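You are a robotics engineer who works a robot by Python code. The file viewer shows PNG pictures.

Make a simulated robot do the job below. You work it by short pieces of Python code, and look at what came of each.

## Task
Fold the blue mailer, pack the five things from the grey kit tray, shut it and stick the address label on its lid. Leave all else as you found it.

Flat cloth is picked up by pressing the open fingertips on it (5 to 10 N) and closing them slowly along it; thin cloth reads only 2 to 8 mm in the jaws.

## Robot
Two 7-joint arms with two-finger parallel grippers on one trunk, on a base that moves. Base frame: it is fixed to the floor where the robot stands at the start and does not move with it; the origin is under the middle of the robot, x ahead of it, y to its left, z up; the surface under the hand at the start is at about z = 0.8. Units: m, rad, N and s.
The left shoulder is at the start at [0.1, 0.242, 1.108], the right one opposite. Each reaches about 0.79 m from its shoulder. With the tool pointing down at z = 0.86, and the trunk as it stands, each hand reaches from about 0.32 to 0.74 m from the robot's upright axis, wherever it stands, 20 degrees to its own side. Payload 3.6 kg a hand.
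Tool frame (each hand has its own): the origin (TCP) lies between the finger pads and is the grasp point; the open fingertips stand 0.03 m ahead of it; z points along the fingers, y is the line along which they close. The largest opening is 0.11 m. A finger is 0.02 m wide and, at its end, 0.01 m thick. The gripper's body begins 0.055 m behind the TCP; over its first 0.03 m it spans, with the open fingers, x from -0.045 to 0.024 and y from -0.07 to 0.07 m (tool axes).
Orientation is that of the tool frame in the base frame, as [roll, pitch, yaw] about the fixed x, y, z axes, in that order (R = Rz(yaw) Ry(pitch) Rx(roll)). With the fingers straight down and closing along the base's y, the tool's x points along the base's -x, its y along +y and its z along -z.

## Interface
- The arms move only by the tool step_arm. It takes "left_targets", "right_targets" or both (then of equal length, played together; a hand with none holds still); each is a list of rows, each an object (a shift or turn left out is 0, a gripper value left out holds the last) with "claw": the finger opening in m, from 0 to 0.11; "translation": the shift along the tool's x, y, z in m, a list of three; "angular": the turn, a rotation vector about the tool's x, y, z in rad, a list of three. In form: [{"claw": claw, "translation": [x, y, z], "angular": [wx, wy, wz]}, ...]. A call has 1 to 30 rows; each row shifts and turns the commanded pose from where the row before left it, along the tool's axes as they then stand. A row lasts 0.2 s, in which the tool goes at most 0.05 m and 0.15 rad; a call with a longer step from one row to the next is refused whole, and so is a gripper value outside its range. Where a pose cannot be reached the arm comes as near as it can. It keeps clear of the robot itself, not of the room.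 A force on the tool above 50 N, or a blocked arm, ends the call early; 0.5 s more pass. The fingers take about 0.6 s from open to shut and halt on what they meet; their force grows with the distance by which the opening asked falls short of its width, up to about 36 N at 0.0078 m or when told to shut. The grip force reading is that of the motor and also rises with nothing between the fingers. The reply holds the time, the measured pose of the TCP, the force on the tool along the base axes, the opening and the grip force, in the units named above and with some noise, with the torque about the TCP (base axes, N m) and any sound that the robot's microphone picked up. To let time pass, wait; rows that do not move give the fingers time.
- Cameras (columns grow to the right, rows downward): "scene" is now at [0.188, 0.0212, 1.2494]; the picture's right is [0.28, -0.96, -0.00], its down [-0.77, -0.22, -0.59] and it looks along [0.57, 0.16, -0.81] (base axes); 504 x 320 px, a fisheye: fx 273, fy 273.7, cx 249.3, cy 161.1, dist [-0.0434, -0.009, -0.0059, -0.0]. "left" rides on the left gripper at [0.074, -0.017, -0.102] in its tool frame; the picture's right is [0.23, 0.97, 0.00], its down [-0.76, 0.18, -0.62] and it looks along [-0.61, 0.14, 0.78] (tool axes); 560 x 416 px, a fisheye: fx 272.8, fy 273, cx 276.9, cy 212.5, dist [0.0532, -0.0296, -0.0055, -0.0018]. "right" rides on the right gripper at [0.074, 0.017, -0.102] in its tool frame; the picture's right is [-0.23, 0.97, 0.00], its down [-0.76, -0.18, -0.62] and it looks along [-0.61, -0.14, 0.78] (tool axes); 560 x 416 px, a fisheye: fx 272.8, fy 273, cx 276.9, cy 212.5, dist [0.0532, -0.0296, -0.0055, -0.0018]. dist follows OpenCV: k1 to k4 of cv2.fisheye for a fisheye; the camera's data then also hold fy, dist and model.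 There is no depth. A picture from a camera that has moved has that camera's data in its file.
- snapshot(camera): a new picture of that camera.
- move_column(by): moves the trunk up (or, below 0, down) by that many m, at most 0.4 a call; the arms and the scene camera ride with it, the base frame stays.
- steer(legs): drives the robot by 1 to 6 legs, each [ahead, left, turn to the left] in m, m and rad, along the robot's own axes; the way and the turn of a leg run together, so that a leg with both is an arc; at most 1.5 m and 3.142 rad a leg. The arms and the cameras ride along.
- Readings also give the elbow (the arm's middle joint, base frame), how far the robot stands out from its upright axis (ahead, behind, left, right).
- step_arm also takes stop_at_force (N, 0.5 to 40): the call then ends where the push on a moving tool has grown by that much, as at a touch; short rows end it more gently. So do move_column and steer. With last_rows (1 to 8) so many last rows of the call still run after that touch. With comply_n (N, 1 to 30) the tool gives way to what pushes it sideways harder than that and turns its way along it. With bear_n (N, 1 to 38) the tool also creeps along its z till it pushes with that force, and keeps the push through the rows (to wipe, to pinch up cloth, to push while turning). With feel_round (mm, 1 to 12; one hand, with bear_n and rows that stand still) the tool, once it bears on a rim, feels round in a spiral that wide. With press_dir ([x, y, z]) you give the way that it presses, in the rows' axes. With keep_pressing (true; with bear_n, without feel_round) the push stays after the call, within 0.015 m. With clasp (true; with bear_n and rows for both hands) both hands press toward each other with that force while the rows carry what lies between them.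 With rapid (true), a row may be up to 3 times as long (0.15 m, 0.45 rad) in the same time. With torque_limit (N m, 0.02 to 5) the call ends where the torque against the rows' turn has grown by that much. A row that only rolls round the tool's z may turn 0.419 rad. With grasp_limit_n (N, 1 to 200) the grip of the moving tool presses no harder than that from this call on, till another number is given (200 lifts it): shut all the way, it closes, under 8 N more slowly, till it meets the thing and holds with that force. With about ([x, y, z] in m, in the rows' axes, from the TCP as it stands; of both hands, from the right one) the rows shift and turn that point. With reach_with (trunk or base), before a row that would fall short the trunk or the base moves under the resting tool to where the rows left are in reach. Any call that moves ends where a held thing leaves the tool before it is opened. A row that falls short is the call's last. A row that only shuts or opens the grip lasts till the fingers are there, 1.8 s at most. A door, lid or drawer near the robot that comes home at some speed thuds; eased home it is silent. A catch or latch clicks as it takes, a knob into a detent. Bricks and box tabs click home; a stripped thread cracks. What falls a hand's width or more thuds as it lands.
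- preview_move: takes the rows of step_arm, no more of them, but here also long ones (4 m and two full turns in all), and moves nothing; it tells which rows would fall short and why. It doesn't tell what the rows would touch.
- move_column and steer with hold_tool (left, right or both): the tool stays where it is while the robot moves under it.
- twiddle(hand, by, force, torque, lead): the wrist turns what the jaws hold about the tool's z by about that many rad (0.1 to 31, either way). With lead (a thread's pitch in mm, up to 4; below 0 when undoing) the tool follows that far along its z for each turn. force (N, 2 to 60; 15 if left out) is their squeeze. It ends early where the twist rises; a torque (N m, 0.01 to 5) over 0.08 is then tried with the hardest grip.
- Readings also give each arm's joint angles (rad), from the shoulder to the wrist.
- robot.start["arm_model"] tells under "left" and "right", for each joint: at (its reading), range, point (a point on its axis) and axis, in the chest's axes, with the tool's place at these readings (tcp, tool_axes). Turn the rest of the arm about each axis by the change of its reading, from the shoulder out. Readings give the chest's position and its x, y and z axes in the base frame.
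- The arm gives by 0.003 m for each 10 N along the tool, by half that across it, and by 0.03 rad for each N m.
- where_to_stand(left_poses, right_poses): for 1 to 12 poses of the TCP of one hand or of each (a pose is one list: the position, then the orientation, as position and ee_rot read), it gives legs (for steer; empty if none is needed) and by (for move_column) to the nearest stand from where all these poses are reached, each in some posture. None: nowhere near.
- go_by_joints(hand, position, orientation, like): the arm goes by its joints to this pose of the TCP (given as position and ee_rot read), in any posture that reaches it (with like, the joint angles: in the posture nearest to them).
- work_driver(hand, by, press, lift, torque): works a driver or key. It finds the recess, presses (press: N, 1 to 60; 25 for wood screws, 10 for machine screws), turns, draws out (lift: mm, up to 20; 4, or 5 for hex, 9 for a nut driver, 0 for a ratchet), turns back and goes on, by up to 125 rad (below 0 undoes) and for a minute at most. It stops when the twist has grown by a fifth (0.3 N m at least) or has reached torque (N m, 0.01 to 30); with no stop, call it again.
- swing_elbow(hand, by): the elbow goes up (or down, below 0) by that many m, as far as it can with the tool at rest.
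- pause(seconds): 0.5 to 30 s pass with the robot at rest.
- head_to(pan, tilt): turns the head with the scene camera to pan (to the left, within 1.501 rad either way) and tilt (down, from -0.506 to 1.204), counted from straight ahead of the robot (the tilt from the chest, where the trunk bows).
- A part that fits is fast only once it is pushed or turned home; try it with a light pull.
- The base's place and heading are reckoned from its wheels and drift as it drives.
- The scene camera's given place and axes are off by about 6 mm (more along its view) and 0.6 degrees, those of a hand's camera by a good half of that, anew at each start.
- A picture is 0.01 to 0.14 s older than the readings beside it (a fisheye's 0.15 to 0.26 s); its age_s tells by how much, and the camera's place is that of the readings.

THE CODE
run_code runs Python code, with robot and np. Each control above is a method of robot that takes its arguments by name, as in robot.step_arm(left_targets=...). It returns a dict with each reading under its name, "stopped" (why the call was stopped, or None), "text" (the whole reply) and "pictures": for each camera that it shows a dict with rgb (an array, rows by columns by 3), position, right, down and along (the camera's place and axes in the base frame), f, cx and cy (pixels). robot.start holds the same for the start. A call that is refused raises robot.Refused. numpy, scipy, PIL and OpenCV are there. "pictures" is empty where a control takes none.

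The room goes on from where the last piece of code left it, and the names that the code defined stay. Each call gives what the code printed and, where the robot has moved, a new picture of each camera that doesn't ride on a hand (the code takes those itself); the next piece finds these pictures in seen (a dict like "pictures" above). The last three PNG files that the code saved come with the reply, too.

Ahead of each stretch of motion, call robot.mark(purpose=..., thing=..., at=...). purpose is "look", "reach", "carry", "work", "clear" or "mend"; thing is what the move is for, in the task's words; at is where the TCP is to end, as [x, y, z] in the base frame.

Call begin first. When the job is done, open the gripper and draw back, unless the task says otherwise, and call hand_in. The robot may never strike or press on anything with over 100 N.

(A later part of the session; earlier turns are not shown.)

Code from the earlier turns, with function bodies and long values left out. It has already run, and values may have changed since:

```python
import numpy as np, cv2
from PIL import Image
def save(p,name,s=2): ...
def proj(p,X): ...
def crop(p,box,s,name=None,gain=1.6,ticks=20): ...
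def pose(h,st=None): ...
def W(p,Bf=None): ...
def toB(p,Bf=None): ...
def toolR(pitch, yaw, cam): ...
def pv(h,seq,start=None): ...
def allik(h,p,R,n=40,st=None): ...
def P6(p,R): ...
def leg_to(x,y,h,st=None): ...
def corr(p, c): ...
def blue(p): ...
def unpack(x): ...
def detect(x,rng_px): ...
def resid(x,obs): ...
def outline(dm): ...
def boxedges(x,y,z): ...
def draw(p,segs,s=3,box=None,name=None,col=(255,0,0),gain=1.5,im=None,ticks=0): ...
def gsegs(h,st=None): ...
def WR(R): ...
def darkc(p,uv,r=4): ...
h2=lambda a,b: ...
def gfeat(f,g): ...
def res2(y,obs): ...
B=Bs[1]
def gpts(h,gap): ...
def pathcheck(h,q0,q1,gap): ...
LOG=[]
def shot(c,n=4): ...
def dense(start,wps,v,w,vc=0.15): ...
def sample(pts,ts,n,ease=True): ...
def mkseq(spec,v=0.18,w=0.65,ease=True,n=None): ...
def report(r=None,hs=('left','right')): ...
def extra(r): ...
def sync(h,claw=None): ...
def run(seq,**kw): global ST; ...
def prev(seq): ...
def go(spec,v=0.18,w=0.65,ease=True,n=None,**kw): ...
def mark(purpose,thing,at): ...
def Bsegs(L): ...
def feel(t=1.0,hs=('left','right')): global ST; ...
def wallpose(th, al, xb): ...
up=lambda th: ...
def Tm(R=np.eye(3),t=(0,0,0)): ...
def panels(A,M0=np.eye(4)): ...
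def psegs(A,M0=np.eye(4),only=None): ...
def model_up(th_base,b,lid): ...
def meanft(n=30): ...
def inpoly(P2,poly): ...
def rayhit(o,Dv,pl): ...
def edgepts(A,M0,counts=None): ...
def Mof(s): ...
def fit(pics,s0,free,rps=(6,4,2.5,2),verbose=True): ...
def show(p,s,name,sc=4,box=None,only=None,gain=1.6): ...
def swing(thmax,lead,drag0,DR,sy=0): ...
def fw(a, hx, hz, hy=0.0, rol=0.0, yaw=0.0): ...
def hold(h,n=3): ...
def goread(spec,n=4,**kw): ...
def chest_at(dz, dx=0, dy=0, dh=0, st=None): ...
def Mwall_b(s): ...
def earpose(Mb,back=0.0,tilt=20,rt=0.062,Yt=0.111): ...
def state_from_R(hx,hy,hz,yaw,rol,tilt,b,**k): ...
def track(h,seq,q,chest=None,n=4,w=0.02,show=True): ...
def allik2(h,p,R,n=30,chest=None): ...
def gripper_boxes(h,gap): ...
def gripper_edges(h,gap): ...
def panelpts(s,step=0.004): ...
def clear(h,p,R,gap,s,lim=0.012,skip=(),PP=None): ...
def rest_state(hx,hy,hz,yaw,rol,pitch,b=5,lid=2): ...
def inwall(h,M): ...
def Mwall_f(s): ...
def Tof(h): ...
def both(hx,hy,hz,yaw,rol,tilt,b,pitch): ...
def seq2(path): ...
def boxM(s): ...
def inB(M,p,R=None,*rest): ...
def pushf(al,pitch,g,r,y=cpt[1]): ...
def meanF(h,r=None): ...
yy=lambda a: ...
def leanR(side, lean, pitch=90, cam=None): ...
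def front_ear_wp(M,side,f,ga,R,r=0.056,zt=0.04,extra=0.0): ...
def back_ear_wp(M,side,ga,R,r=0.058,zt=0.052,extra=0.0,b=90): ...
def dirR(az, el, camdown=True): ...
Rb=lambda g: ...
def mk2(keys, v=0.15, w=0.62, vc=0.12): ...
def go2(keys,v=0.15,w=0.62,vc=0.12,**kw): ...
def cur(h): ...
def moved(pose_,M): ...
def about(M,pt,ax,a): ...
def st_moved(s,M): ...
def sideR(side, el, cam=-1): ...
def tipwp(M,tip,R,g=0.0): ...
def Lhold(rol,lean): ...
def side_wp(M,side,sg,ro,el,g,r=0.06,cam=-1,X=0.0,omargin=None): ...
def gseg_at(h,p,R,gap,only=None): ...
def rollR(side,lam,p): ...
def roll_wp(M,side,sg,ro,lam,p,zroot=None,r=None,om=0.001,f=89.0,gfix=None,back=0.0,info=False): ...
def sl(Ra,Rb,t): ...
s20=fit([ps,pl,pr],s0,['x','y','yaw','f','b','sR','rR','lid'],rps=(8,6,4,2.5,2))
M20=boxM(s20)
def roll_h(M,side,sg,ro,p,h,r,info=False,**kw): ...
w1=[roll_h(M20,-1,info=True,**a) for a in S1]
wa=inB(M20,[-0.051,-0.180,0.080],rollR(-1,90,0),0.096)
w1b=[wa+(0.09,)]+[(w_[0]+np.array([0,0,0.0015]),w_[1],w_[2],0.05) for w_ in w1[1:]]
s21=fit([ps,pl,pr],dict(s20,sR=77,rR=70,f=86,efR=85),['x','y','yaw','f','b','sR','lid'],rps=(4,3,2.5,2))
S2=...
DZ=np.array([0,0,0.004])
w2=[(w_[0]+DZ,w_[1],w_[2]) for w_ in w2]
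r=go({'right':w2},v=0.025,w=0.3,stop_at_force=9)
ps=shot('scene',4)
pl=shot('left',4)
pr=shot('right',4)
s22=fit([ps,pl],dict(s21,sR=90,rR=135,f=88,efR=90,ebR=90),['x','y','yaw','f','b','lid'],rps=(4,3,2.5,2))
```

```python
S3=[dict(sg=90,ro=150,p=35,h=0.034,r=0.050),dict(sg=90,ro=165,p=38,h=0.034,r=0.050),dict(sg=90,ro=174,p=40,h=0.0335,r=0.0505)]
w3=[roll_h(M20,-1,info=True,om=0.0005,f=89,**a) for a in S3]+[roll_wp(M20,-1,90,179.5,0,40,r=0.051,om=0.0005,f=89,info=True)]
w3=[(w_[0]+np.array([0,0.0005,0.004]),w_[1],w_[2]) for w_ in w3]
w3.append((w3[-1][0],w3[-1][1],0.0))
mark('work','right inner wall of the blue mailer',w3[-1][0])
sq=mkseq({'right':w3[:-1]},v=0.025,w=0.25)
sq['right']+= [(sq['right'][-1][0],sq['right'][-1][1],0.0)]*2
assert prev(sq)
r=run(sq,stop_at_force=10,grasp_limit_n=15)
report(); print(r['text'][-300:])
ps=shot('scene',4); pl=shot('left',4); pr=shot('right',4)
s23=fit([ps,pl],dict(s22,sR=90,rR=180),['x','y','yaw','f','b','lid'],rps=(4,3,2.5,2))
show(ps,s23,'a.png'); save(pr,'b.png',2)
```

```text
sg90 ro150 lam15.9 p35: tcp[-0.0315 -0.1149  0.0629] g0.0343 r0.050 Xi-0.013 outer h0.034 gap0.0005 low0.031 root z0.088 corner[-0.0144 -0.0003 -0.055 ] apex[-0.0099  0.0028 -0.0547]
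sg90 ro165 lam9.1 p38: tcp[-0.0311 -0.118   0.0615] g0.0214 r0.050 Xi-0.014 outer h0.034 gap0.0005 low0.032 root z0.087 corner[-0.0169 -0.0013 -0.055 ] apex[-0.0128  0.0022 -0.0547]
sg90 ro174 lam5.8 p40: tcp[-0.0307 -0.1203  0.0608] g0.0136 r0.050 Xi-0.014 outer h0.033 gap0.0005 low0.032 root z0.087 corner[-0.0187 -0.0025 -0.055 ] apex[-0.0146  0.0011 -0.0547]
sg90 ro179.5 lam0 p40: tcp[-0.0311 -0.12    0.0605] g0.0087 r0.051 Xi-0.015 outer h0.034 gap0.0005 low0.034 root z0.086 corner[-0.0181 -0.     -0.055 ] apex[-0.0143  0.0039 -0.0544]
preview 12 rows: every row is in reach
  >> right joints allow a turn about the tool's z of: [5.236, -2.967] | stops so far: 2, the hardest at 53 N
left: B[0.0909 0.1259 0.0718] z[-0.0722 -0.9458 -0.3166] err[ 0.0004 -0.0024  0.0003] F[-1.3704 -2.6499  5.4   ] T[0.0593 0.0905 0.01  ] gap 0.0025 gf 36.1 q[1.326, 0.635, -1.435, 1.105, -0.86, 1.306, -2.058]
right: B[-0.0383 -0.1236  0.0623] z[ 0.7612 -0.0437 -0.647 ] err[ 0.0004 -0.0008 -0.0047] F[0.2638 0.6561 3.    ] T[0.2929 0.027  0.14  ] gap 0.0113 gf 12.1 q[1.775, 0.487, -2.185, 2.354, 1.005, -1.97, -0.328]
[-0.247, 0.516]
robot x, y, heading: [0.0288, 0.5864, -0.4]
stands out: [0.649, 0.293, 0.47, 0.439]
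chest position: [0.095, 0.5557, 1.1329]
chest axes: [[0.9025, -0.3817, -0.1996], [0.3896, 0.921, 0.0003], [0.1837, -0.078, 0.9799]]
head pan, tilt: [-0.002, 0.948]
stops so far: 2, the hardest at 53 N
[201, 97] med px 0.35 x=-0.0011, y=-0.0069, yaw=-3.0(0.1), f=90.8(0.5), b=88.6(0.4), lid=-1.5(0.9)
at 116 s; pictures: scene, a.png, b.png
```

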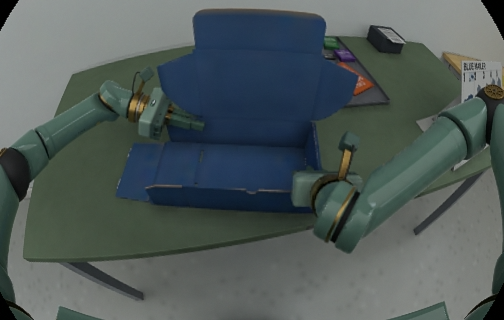

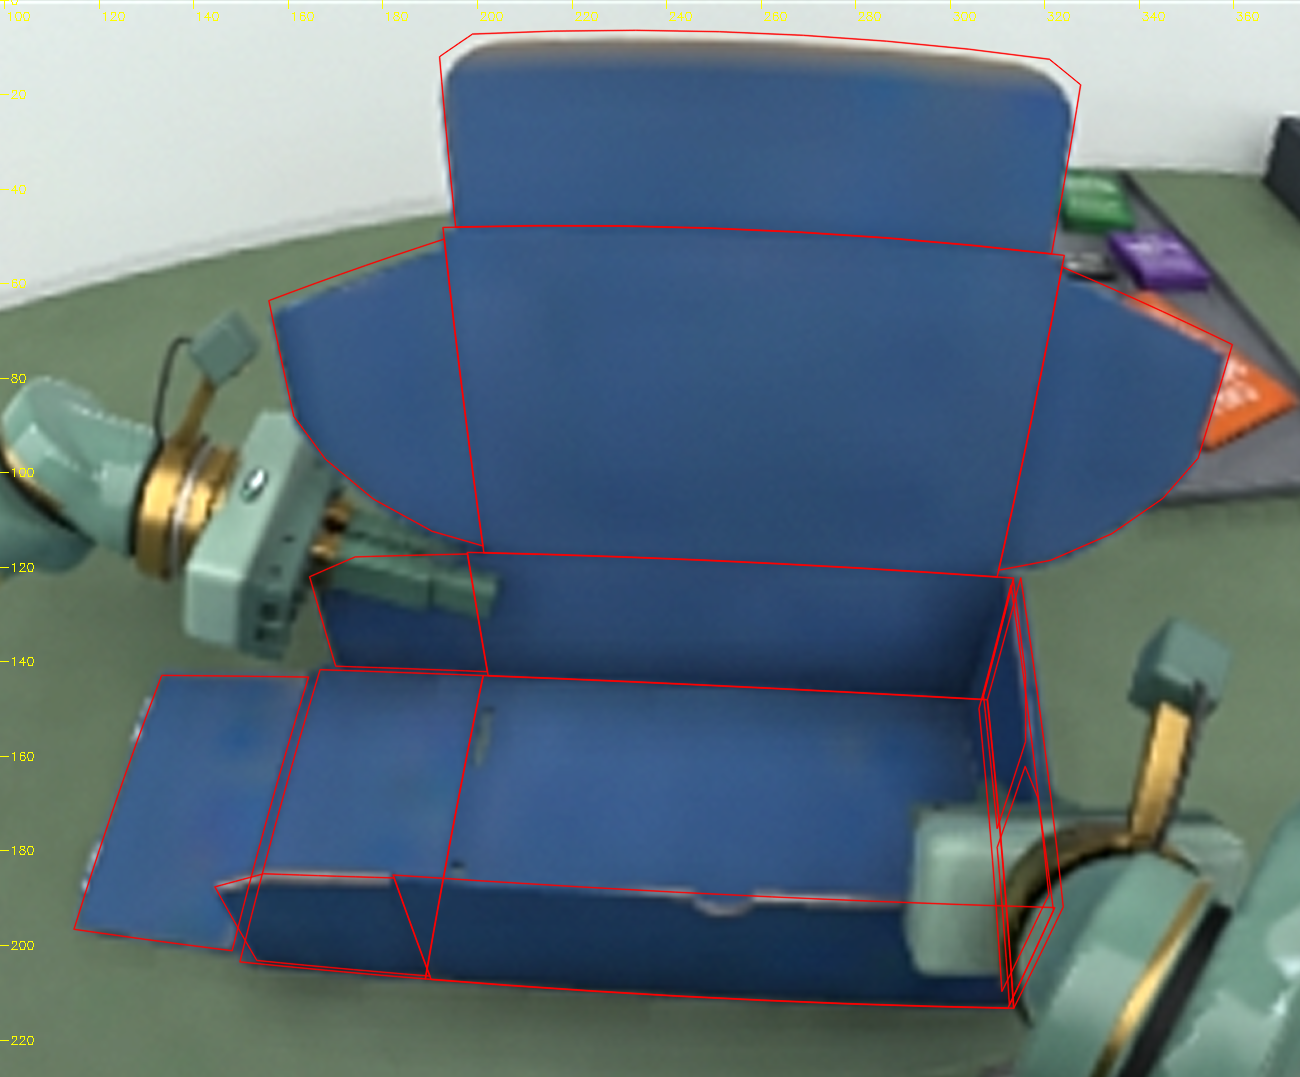

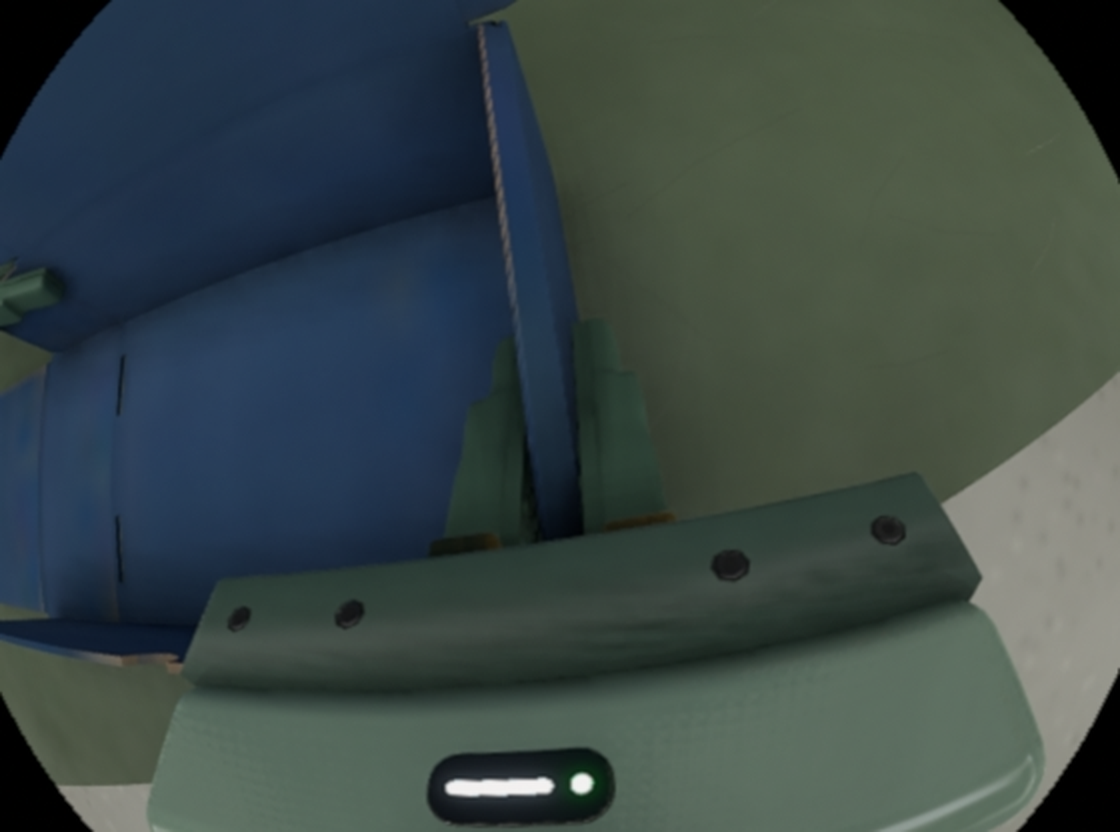

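```python
print(r['text'])
ps=shot('scene',10); pl=shot('left',8); pr=shot('right',8)
crop(ps,(280,110,340,190),14,'a.png',gain=2.5)
crop(pr,(200,0,340,290),4,'b.png',gain=2.0)
crop(pl,(260,0,460,200),5,'c.png',gain=2.5)
```

```text
time_s: 114.9
left_position: [0.6083, 0.47, 0.871]
left_ee_rot: [3.041, -1.247, -1.944]
left_wrist_force: [-2.3, -1.9, 5.4]
left_mean force: [-1.81, -1.74, 5.6]
left_torque: [0.09, 0.06, 0.01]
left_finger_gap: 0.0025
left_grasp_force: 36.1
left_joint angles: [1.326, 0.635, -1.435, 1.105, -0.86, 1.306, -2.058]
left_elbow: [0.4932, 0.8258, 1.0176]
right_position: [0.3916, 0.2912, 0.8615]
right_ee_rot: [3.126, -0.867, -0.44]
right_wrist_force: [0.5, 0.5, 3.0]
right_mean force: [1.71, 0.61, 3.96]
right_torque: [0.28, -0.09, 0.14]
right_finger_gap: 0.0113
right_grasp_force: 12.1
right_joint angles: [1.775, 0.487, -2.185, 2.354, 1.005, -1.97, -0.328]
right_elbow: [0.2356, 0.0983, 1.1139]
right joints allow a turn about the tool's z of: [5.236, -2.967]
trunk travel left (down, up): [-0.247, 0.516]
robot x, y, heading: [0.0288, 0.5864, -0.4]
stands out: [0.649, 0.293, 0.47, 0.439]
chest position: [0.095, 0.5557, 1.1329]
chest axes: [[0.9025, -0.3817, -0.1996], [0.3896, 0.921, 0.0003], [0.1837, -0.078, 0.9799]]
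head pan, tilt: [-0.002, 0.948]
stops so far: 2, the hardest at 53 N
at 116 s; pictures: a.png, b.png, c.png
```

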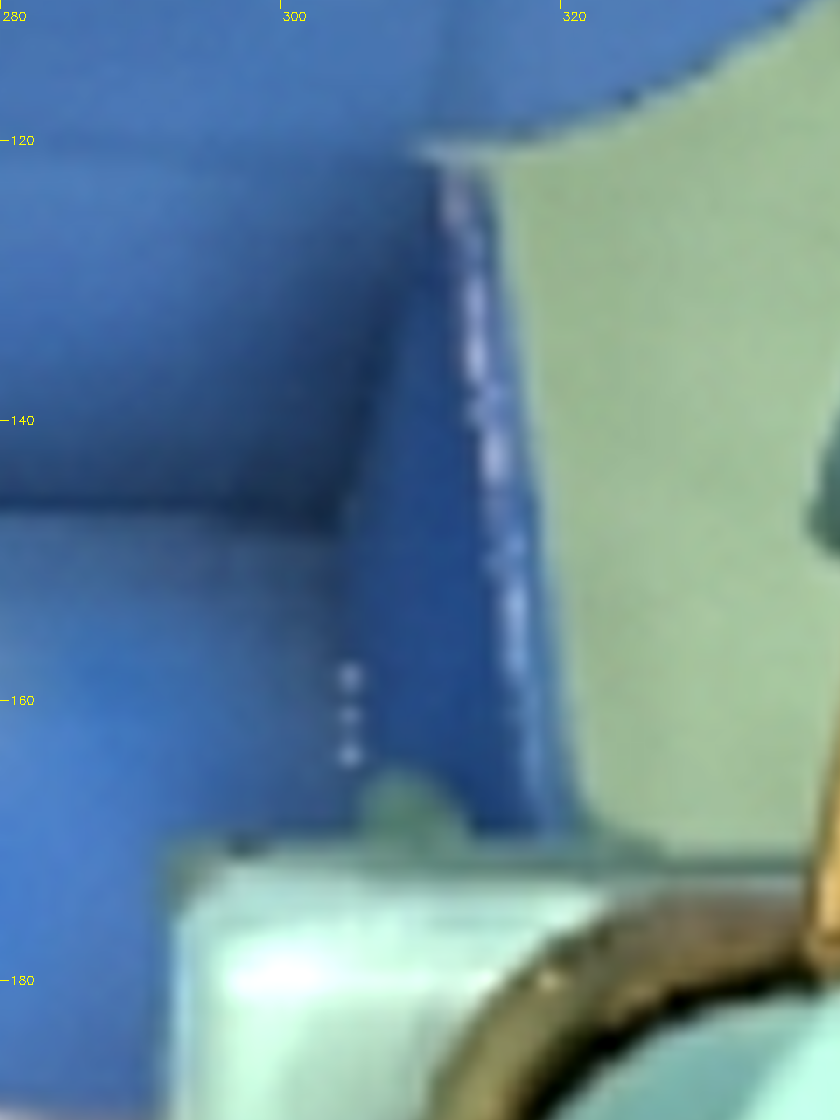

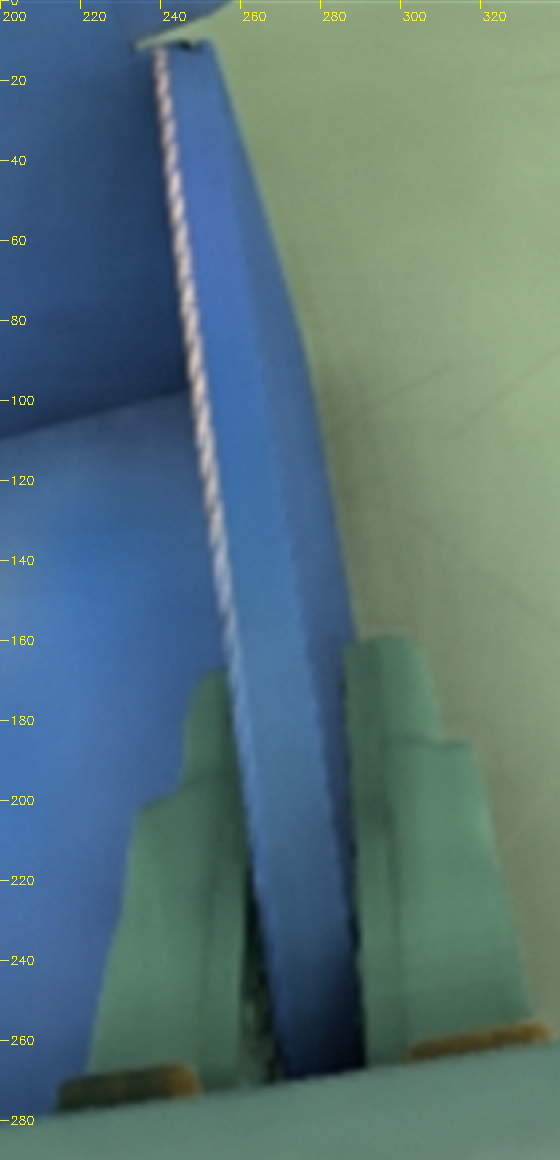

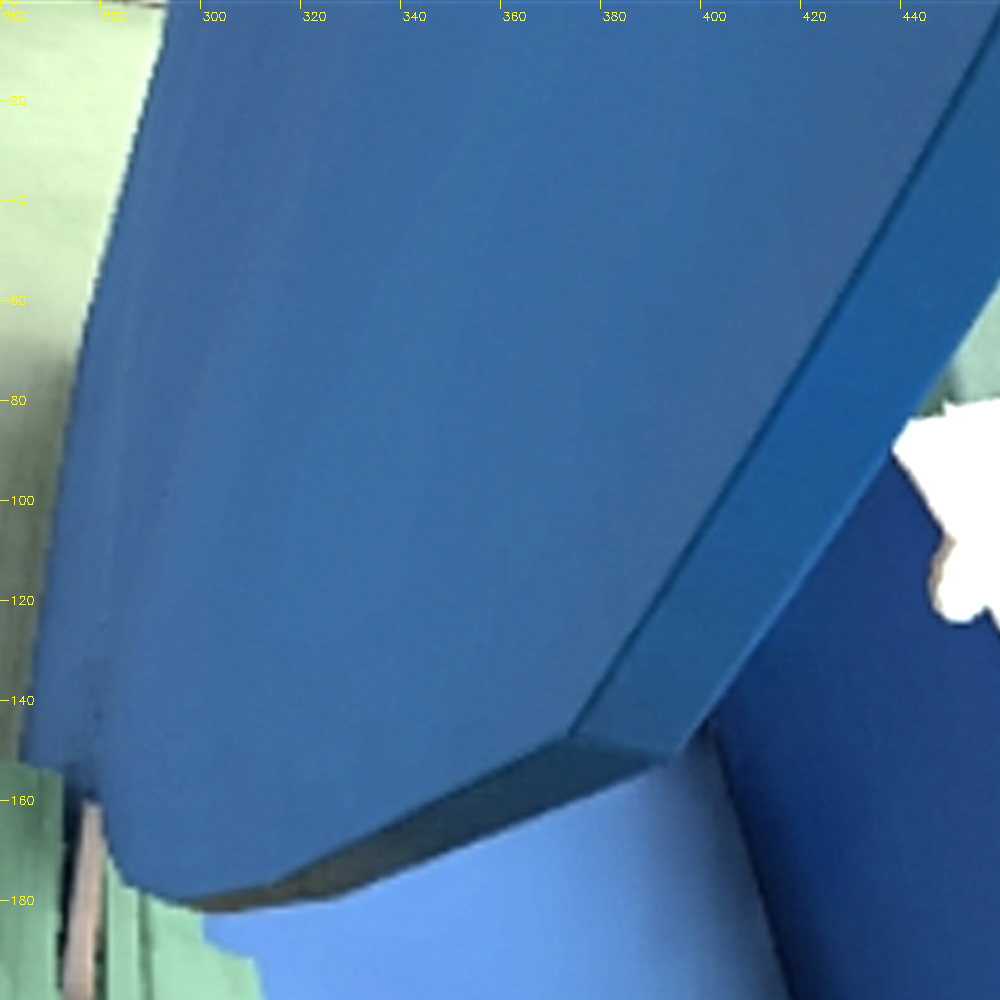

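```python
r=run({'right':hold('right',4)},grasp_limit_n=30)
report(); print(meanF('right'),meanF('left'))
ps=shot('scene',10); pr=shot('right',8)
crop(ps,(280,110,340,190),14,'a.png',gain=2.5)
crop(pr,(200,0,340,290),4,'b.png',gain=2.0)
```

```text
>> right joints allow a turn about the tool's z of: [5.236, -2.967] | stops so far: 2, the hardest at 53 N
left: B[0.091  0.1263 0.0718] z[-0.0702 -0.9459 -0.3166] err[ 0.0004 -0.0019  0.0003] F[-0.5519 -0.2354  5.8   ] T[0.0921 0.1154 0.01  ] gap 0.0025 gf 35.9 q[1.326, 0.635, -1.435, 1.105, -0.86, 1.306, -2.058]
right: B[-0.0394 -0.1239  0.0625] z[ 0.7604 -0.0467 -0.6478] err[-0.0008 -0.0011 -0.0045] F[-0.0028 -1.5232  3.4   ] T[ 0.1787  0.0653 -0.25  ] gap 0.0082 gf 35.9 q[1.775, 0.487, -2.185, 2.356, 1.009, -1.977, -0.326]
[-0.2032 -1.2825  3.47  ] [-0.6644 -1.4248  5.34  ]
at 117 s; pictures: scene, a.png, b.png
```

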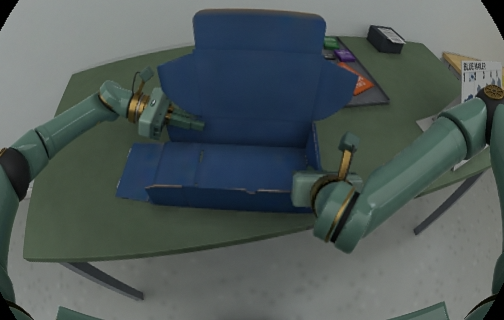

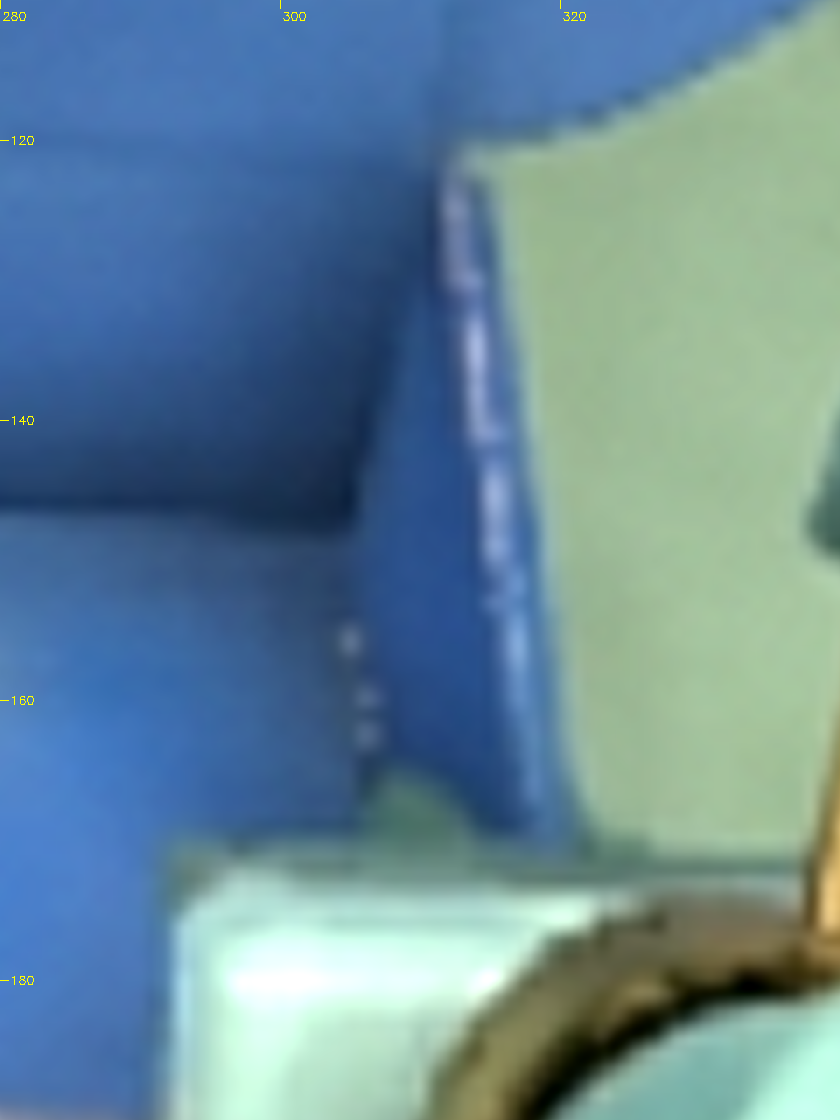

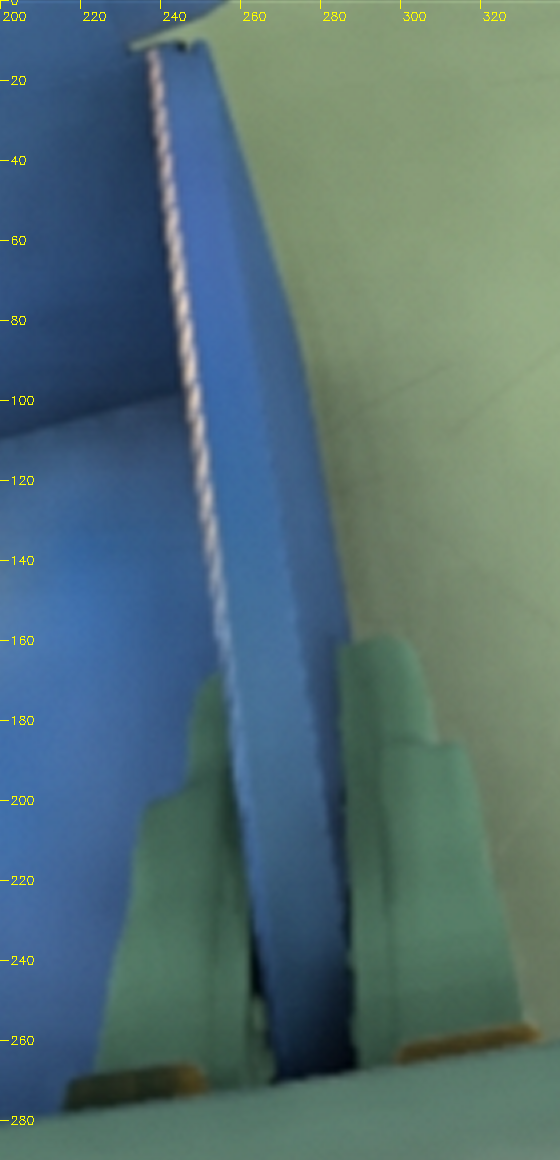

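```python
pc=cur('right')
Mp=about(M20,[-0.083,-0.12,0.084],[0,1,0],5)
pn=moved(pc,Mp)
print(pc[0],pn[0])
sq={'right':hold('right',3)+mkseq({'right':[pn]},v=0.01,w=0.1)['right']}
mark('work','tabs of the right inner wall',pn[0])
r=run(sq,grasp_limit_n=10,stop_at_force=22)
report(); print(r['text'][-250:])
ps=shot('scene',10); pr=shot('right',8)
crop(ps,(280,110,340,190),14,'a.png',gain=2.5)
crop(pr,(200,0,340,290),4,'b.png',gain=2.0)
```

```text
[-0.0386 -0.1228  0.067 ] [-0.0405 -0.1227  0.0625]
  >> right joints allow a turn about the tool's z of: [5.236, -2.793] | stops so far: 2, the hardest at 53 N
left: B[0.0901 0.1258 0.072 ] z[-0.0673 -0.9458 -0.3176] err[-0.0005 -0.0025  0.0005] F[-0.713  -2.1521  6.    ] T[0.1184 0.1048 0.01  ] gap 0.0025 gf 36.0 q[1.326, 0.635, -1.435, 1.105, -0.859, 1.306, -2.058]
right: B[-0.04   -0.1238  0.0607] z[ 0.7146 -0.047  -0.698 ] err[ 0.0005 -0.0011 -0.0018] F[ 3.7117 -2.3309  9.5   ] T[ 0.2713 -0.2539 -0.05  ] gap 0.009 gf 10.9 q[1.794, 0.499, -2.161, 2.346, 1.054, -1.897, -0.394]
, -0.4]
stands out: [0.649, 0.293, 0.471, 0.443]
chest position: [0.095, 0.5558, 1.1329]
chest axes: [[0.9025, -0.3816, -0.1995], [0.3895, 0.921, 0.0002], [0.1836, -0.0779, 0.9799]]
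head pan, tilt: [-0.002, 0.948]
stops so far: 2, the hardest at 53 N
at 119 s; pictures: scene, a.png, b.png
```

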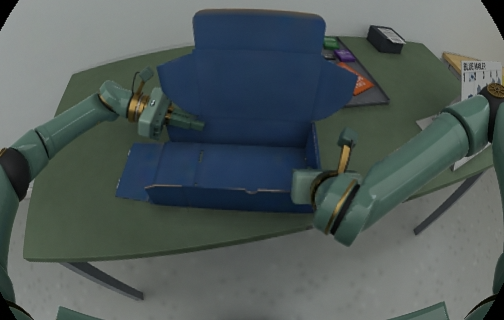

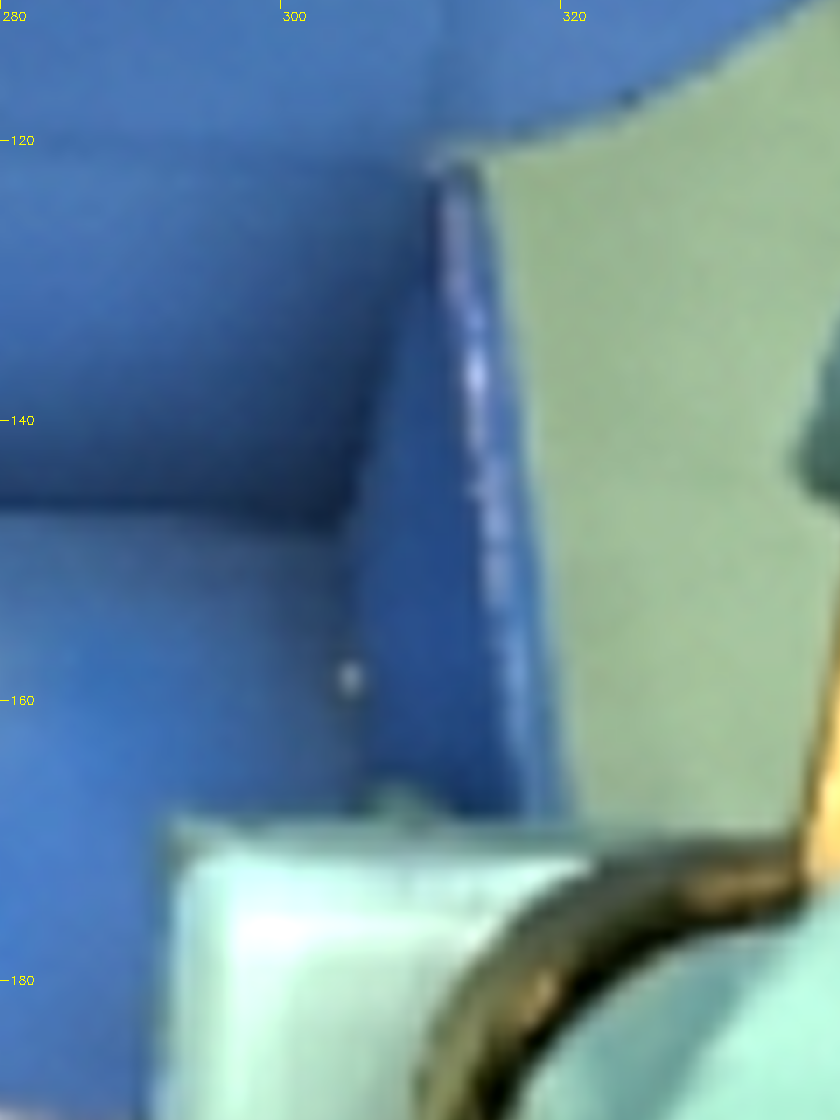

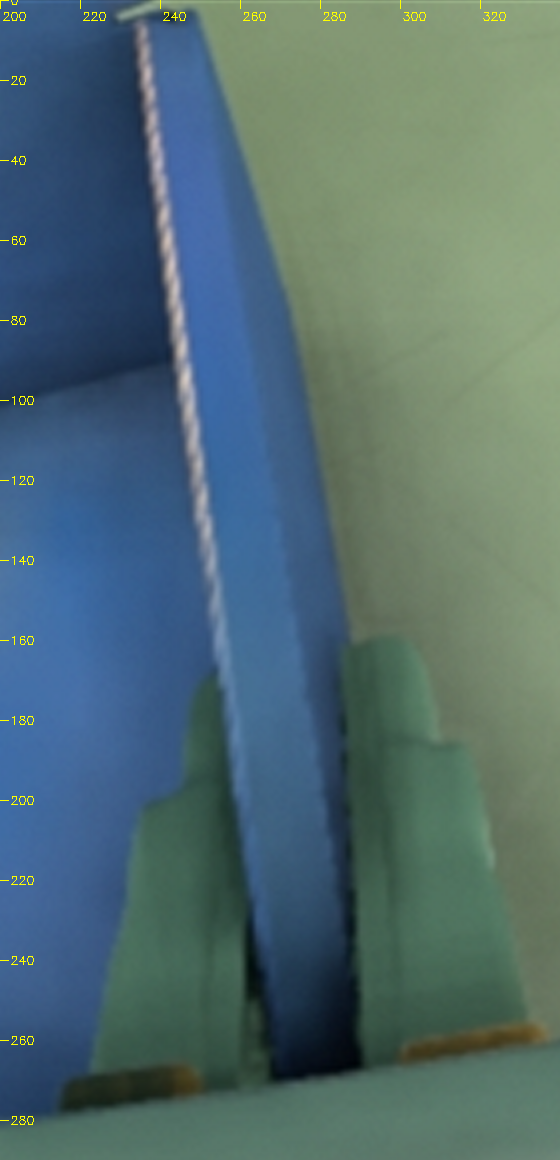

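```python
print([ [l for l in t.split('\n') if 'click' in l or 'sound' in l or 'heard' in l or 'thud' in l] for t in LOG[-8:]])
print(r.keys())
ps=shot('scene',24); pl=shot('left',8)
s24=fit([ps,pl],dict(s23),['x','y','yaw','f','b','lid'],rps=(3,2.5,2))
M=Mof(s24)
def Bp(p): return inB(M,p)[0]
segs=[(Bp([-0.076,y,0.0014]),Bp([0.076,y,0.0014])) for y in (-0.1125,-0.1175,0.1125,0.1175,0.1225)]
```

```text
[[], [], [], [], [], [], [], []]
dict_keys(['stopped', 'text', 'time_s', 'left_position', 'left_ee_rot', 'left_wrist_force', 'left_torque', 'left_finger_gap', 'left_grasp_force', 'left_joint angles', 'left_elbow', 'right_position', 'right_ee_rot', 'right_wrist_force', 'right_torque', 'right_finger_gap', 'right_grasp_force', 'right_joint angles', 'right_elbow', "right joints allow a turn about the tool's z of", 'trunk travel left (down, up)', 'robot x, y, heading', 'stands out', 'chest position', 'chest axes', 'head pan, tilt', 'stops so far', 'pictures'])
[200, 98] med px 0.25 x=-0.0002, y=-0.0062, yaw=-3.0(0.1), f=91.4(0.5), b=88.5(0.4), lid=-1.2(0.8)
at 119 s; pictures: none, as the robot has not moved
```

```python
def boxortho(p,M,z,xr,yr,res,name=None,gain=2.0,lines=()):
    xs=np.arange(xr[1],xr[0],-res); ys=np.arange(yr[1],yr[0],-res)
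    X,Y=np.meshgrid(xs,ys,indexing='ij'); P=np.stack([X,Y,np.full_like(X,z)],-1).reshape(-1,3)@M[:3,:3].T+M[:3,3]
    u=proj(p,W(P)).reshape(X.shape+(2,)).astype(np.float32)
    im=cv2.remap(np.clip(p['rgb'].astype(float)*gain,0,255).astype(np.uint8),u[...,0],u[...,1],cv2.INTER_CUBIC)
    for y in lines:
        j=int((yr[1]-y)/res); im[::12,j]=(255,0,0); im[1::12,j]=(255,0,0)
    if name: Image.fromarray(im).save(name)
    return im
a=boxortho(ps,M,-0.001,(-0.09,0.09),(0.095,0.14),0.0002,lines=(0.1125,0.1175,0.1225),gain=2.2)
b=boxortho(pr,M,-0.001,(-0.09,0.09),(0.095,0.14),0.0002,lines=(0.1125,0.1175,0.1225),gain=2.2)
c=boxortho(pl,M,-0.001,(-0.09,0.09),(0.095,0.14),0.0002,lines=(0.1125,0.1175,0.1225),gain=2.2)
d=boxortho(ps,M,-0.001,(-0.09,0.09),(-0.14,-0.095),0.0002,lines=(-0.1125,-0.1175,-0.1225),gain=2.8)
Image.fromarray(np.hstack([a,b,c,d])).save('a.png')
```

```text
at 119 s; pictures: a.png
```

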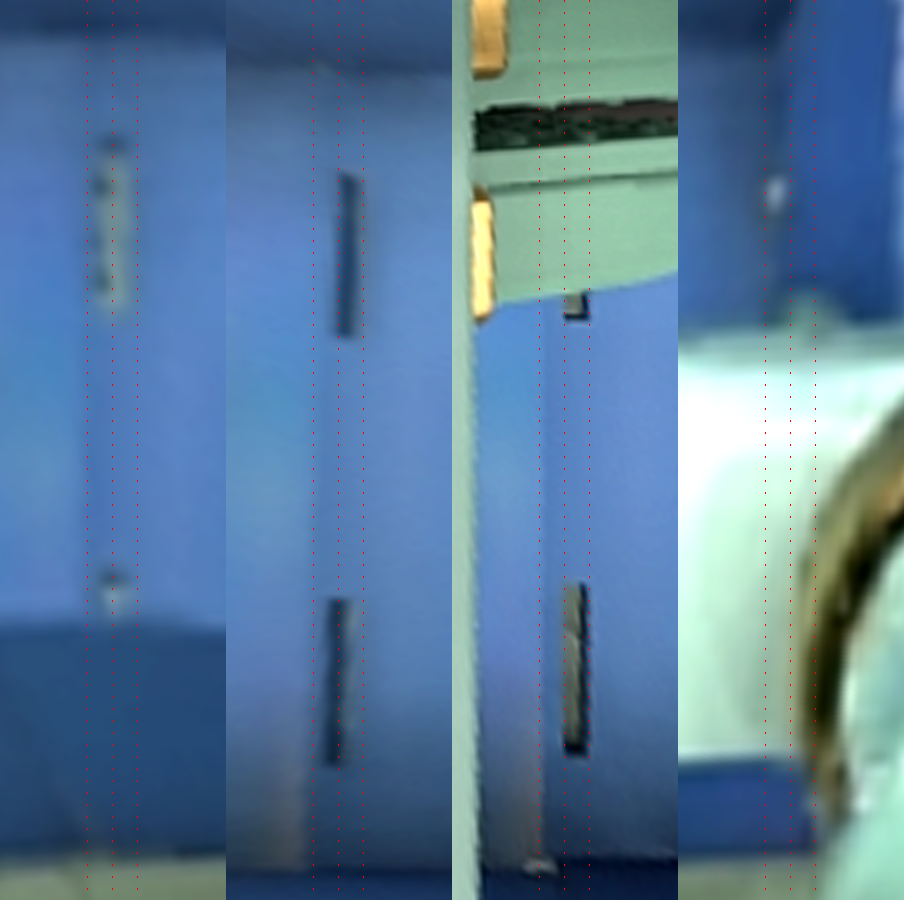

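```python
def gripper_boxes(h,gap):
    sy=-1 if h=='left' else 1; Bx={}
    for s,n in [(1,'+'),(-1,'-')]:
        Bx['tip'+n]=((-0.01,0.01),tuple(sorted((s*gap/2,s*(gap/2+0.011)))),(0.0,0.03))
        Bx['fing'+n]=((-0.01,0.01),tuple(sorted((s*gap/2,s*(gap/2+0.017)))),(-0.055,0.0))
        Bx['root'+n]=((-0.013,0.013),tuple(sorted((s*gap/2,s*(gap/2+0.017)))),(-0.072,-0.050))
    Bx['body']=((-0.023,0.023),(-0.056,0.056),(-0.115,-0.055))
    Bx['bump']=((-0.045,-0.023),(-0.019,0.019),(-0.115,-0.059))
    Bx['cam']=((0.062,0.10),(sy*0.017-0.017,sy*0.017+0.017),(-0.135,-0.095))
    Bx['arm']=((0.03,0.07),(sy*0.012-0.01,sy*0.012+0.01),(-0.145,-0.11))
    Bx['wrist']=((-0.04,0.04),(-0.04,0.04),(-0.23,-0.115))
    return Bx
M24=boxM(s24)
pm,Rm=pose('right'); pm=toB(pm); loc=M24[:3,:3].T@(pm-M24[:3,3]); print('tcp in box',loc)
Yw=loc[1]
wp4=[inB(M24,[-0.034,Yw,0.0655],rollR(-1,0,46),0.015),inB(M24,[-0.028,Yw,0.061],rollR(-1,0,60),0.015),inB(M24,[-0.008,Yw,0.054],rollR(-1,0,73),0.015)]
sq=mkseq({'right':wp4},v=0.05,w=0.45)
PP=panelpts(s24)
for s_ in sq['right']:
    p,R=toB(s_[0])-np.array([0,0,0.004]),B[1].T@s_[1]
    print(np.round(p,3),[c for c in clear('right',p,R,s_[2],s24,lim=0.005,PP=PP) if not(c[0][:3] in('tip','fin') and c[1] in('sR','rR','efR','ebR'))])
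prev(sq)
```

```text
tcp in box [-0.0336 -0.1195  0.0582]
[-0.04  -0.124  0.064] []
[-0.038 -0.124  0.062] [('body', 'sR', 0.0043)]
[-0.036 -0.124  0.061] []
[-0.033 -0.124  0.059] []
[-0.026 -0.125  0.056] []
[-0.018 -0.125  0.054] []
[-0.014 -0.125  0.052] []
preview 7 rows: every row is in reach
at 119 s; pictures: scene
```

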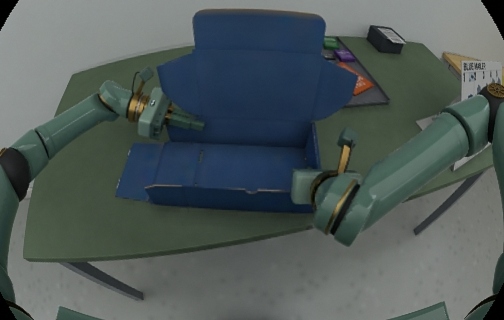

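```python
pc=cur('right')
Mp=about(M20,[-0.083,-0.12,0.084],[0,1,0],8)
pn=moved(pc,Mp); pn=(pn[0]+np.array([0,0,-0.001]),pn[1],0.0)
pl_=moved(cur('left'),about(M24,[0.082,0,0],[0,1,0],-1.5)); pl_=(pl_[0]+np.array([0,-0.001,0]),pl_[1],0.0)
sq=mk2([dict(left=pl_,right=cur('right')),dict(left=pl_,right=pn)],v=0.008,w=0.12)
assert prev(sq)
mark('work','tabs of the right inner wall',pn[0])
r=run(sq,stop_at_force=25)
report(); print(r['text'][-250:])
ps=shot('scene',16); pr=shot('right',8)
crop(ps,(280,110,340,190),14,'a.png',gain=2.5)
crop(pr,(200,0,340,290),4,'b.png',gain=2.0)
```

```text
preview 8 rows: every row is in reach
  >> left joints allow a turn about the tool's z of: [1.047, -5.585] | right joints allow a turn about the tool's z of: [5.061, -2.618] | stops so far: 2, the hardest at 53 N
left: B[0.0905 0.126  0.0708] z[-0.0652 -0.9453 -0.3196] err[ 0.0017 -0.0013 -0.0007] F[4.1543 2.7499 6.3   ] T[0.1255 0.4449 0.01  ] gap 0.0025 gf 36.2 q[1.321, 0.642, -1.429, 1.119, -0.859, 1.292, -2.061]
right: B[-0.0423 -0.1235  0.0552] z[ 0.6085 -0.0436 -0.7924] err[ 0.002  -0.001   0.0004] F[ 3.6184 -3.1317 16.1   ] T[ 0.252  -0.0556 -0.04  ] gap 0.009 gf 11.0 q[1.82, 0.531, -2.119, 2.316, 1.148, -1.742, -0.536]
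5864, -0.4]
stands out: [0.646, 0.293, 0.473, 0.45]
chest position: [0.0951, 0.556, 1.1329]
chest axes: [[0.9025, -0.3818, -0.1995], [0.3896, 0.921, 0.0], [0.1837, -0.0777, 0.9799]]
head pan, tilt: [-0.002, 0.948]
stops so far: 2, the hardest at 53 N
at 121 s; pictures: scene, a.png, b.png
```

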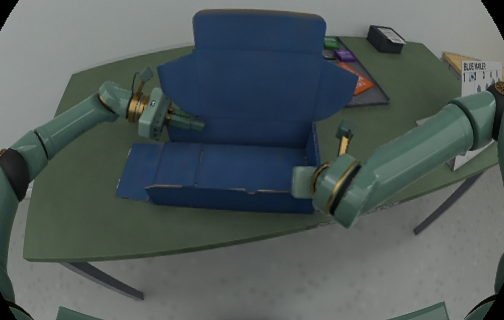

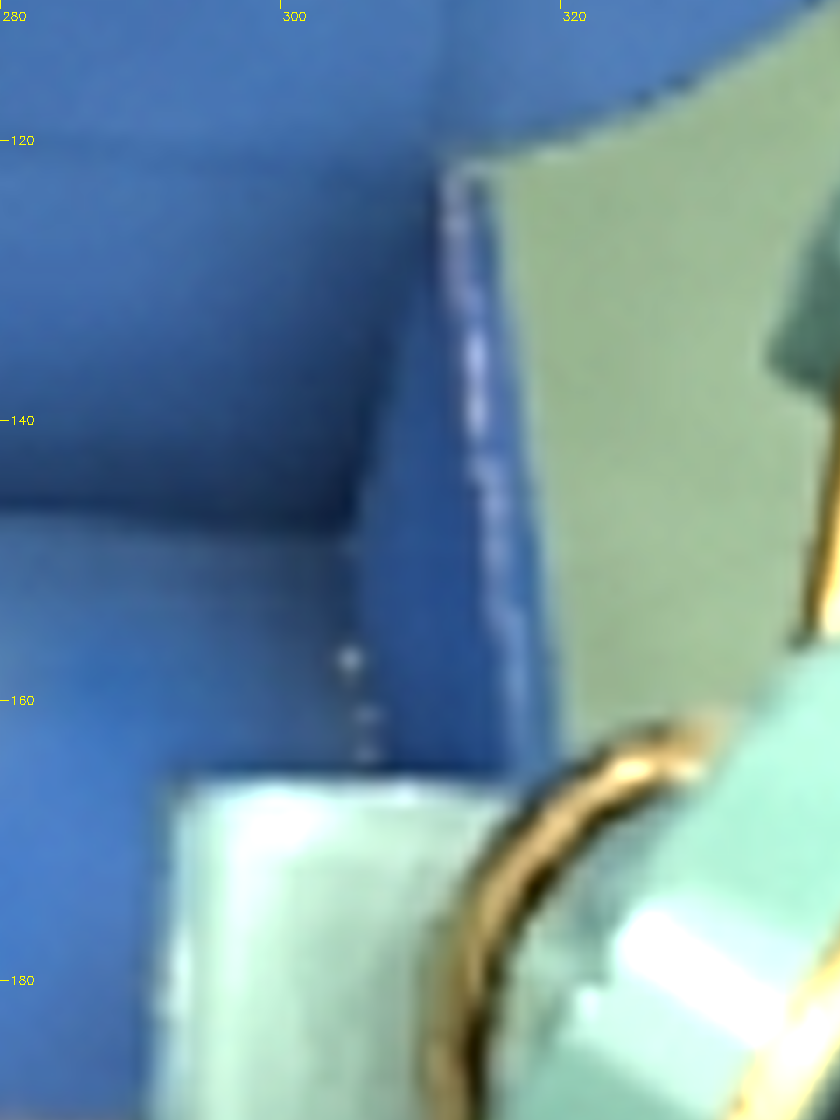

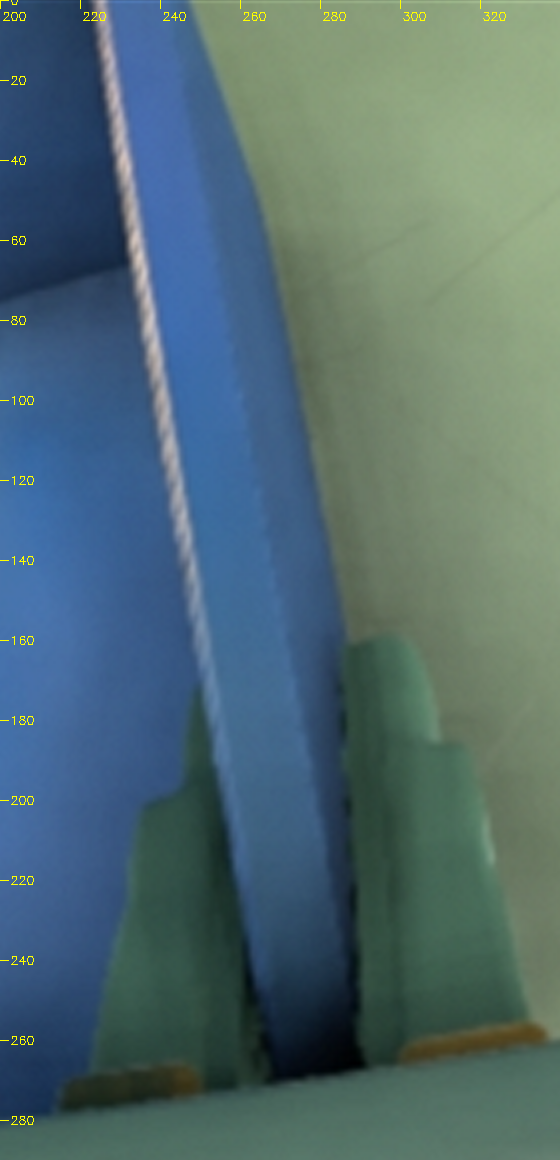

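```python
pl0=moved(cur('left'),about(M24,[0.082,0,0],[0,1,0],1.5)); pl0=(pl0[0],pl0[1],0.0)
Yw=-0.1187
wp4=[inB(M24,[-0.037,Yw,0.0585],rollR(-1,0,53),0.013),inB(M24,[-0.029,Yw,0.059],rollR(-1,0,62),0.013),inB(M24,[-0.009,Yw,0.053],rollR(-1,0,74),0.013)]
sq=mk2([dict(left=pl0,right=wp4[0],v=0.01),dict(left=pl0,right=wp4[1]),dict(left=pl0,right=wp4[2])],v=0.04,w=0.4,vc=0.03)
for h in sq: sq[h]+=[(sq[h][-1][0],sq[h][-1][1],0.0)]*3
assert prev(sq)
mark('work','top of the right inner wall',wp4[-1][0])
r=run(sq,grasp_limit_n=200)
report()
ps=shot('scene',16); pr=shot('right',8)
crop(ps,(270,100,350,200),11,'a.png',gain=2.5)
crop(pr,(200,0,340,290),4,'b.png',gain=2.0)
```

```text
preview 12 rows: every row is in reach
  >> left joints allow a turn about the tool's z of: [1.047, -5.585] | right joints allow a turn about the tool's z of: [4.014, -1.92] | stops so far: 2, the hardest at 53 N
left: B[0.0953 0.133  0.0731] z[-0.0484 -0.9473 -0.3167] err[0.0047 0.0057 0.0016] F[ 8.4887 10.6861  3.4   ] T[-0.273   0.0793  0.54  ] gap 0.0026 gf 35.7 q[1.321, 0.644, -1.426, 1.101, -0.855, 1.297, -2.054]
right: B[-0.0187 -0.127   0.0511] z[ 0.2724 -0.0083 -0.9621] err[-0.0032 -0.0027 -0.0044] F[ -9.8171 -11.9048   1.4   ] T[ 0.6483 -0.1692  0.83  ] gap 0.0086 gf 36.0 q[1.859, 0.59, -2.004, 2.073, 1.555, -1.422, -1.11]
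at 124 s; pictures: scene, a.png, b.png
```

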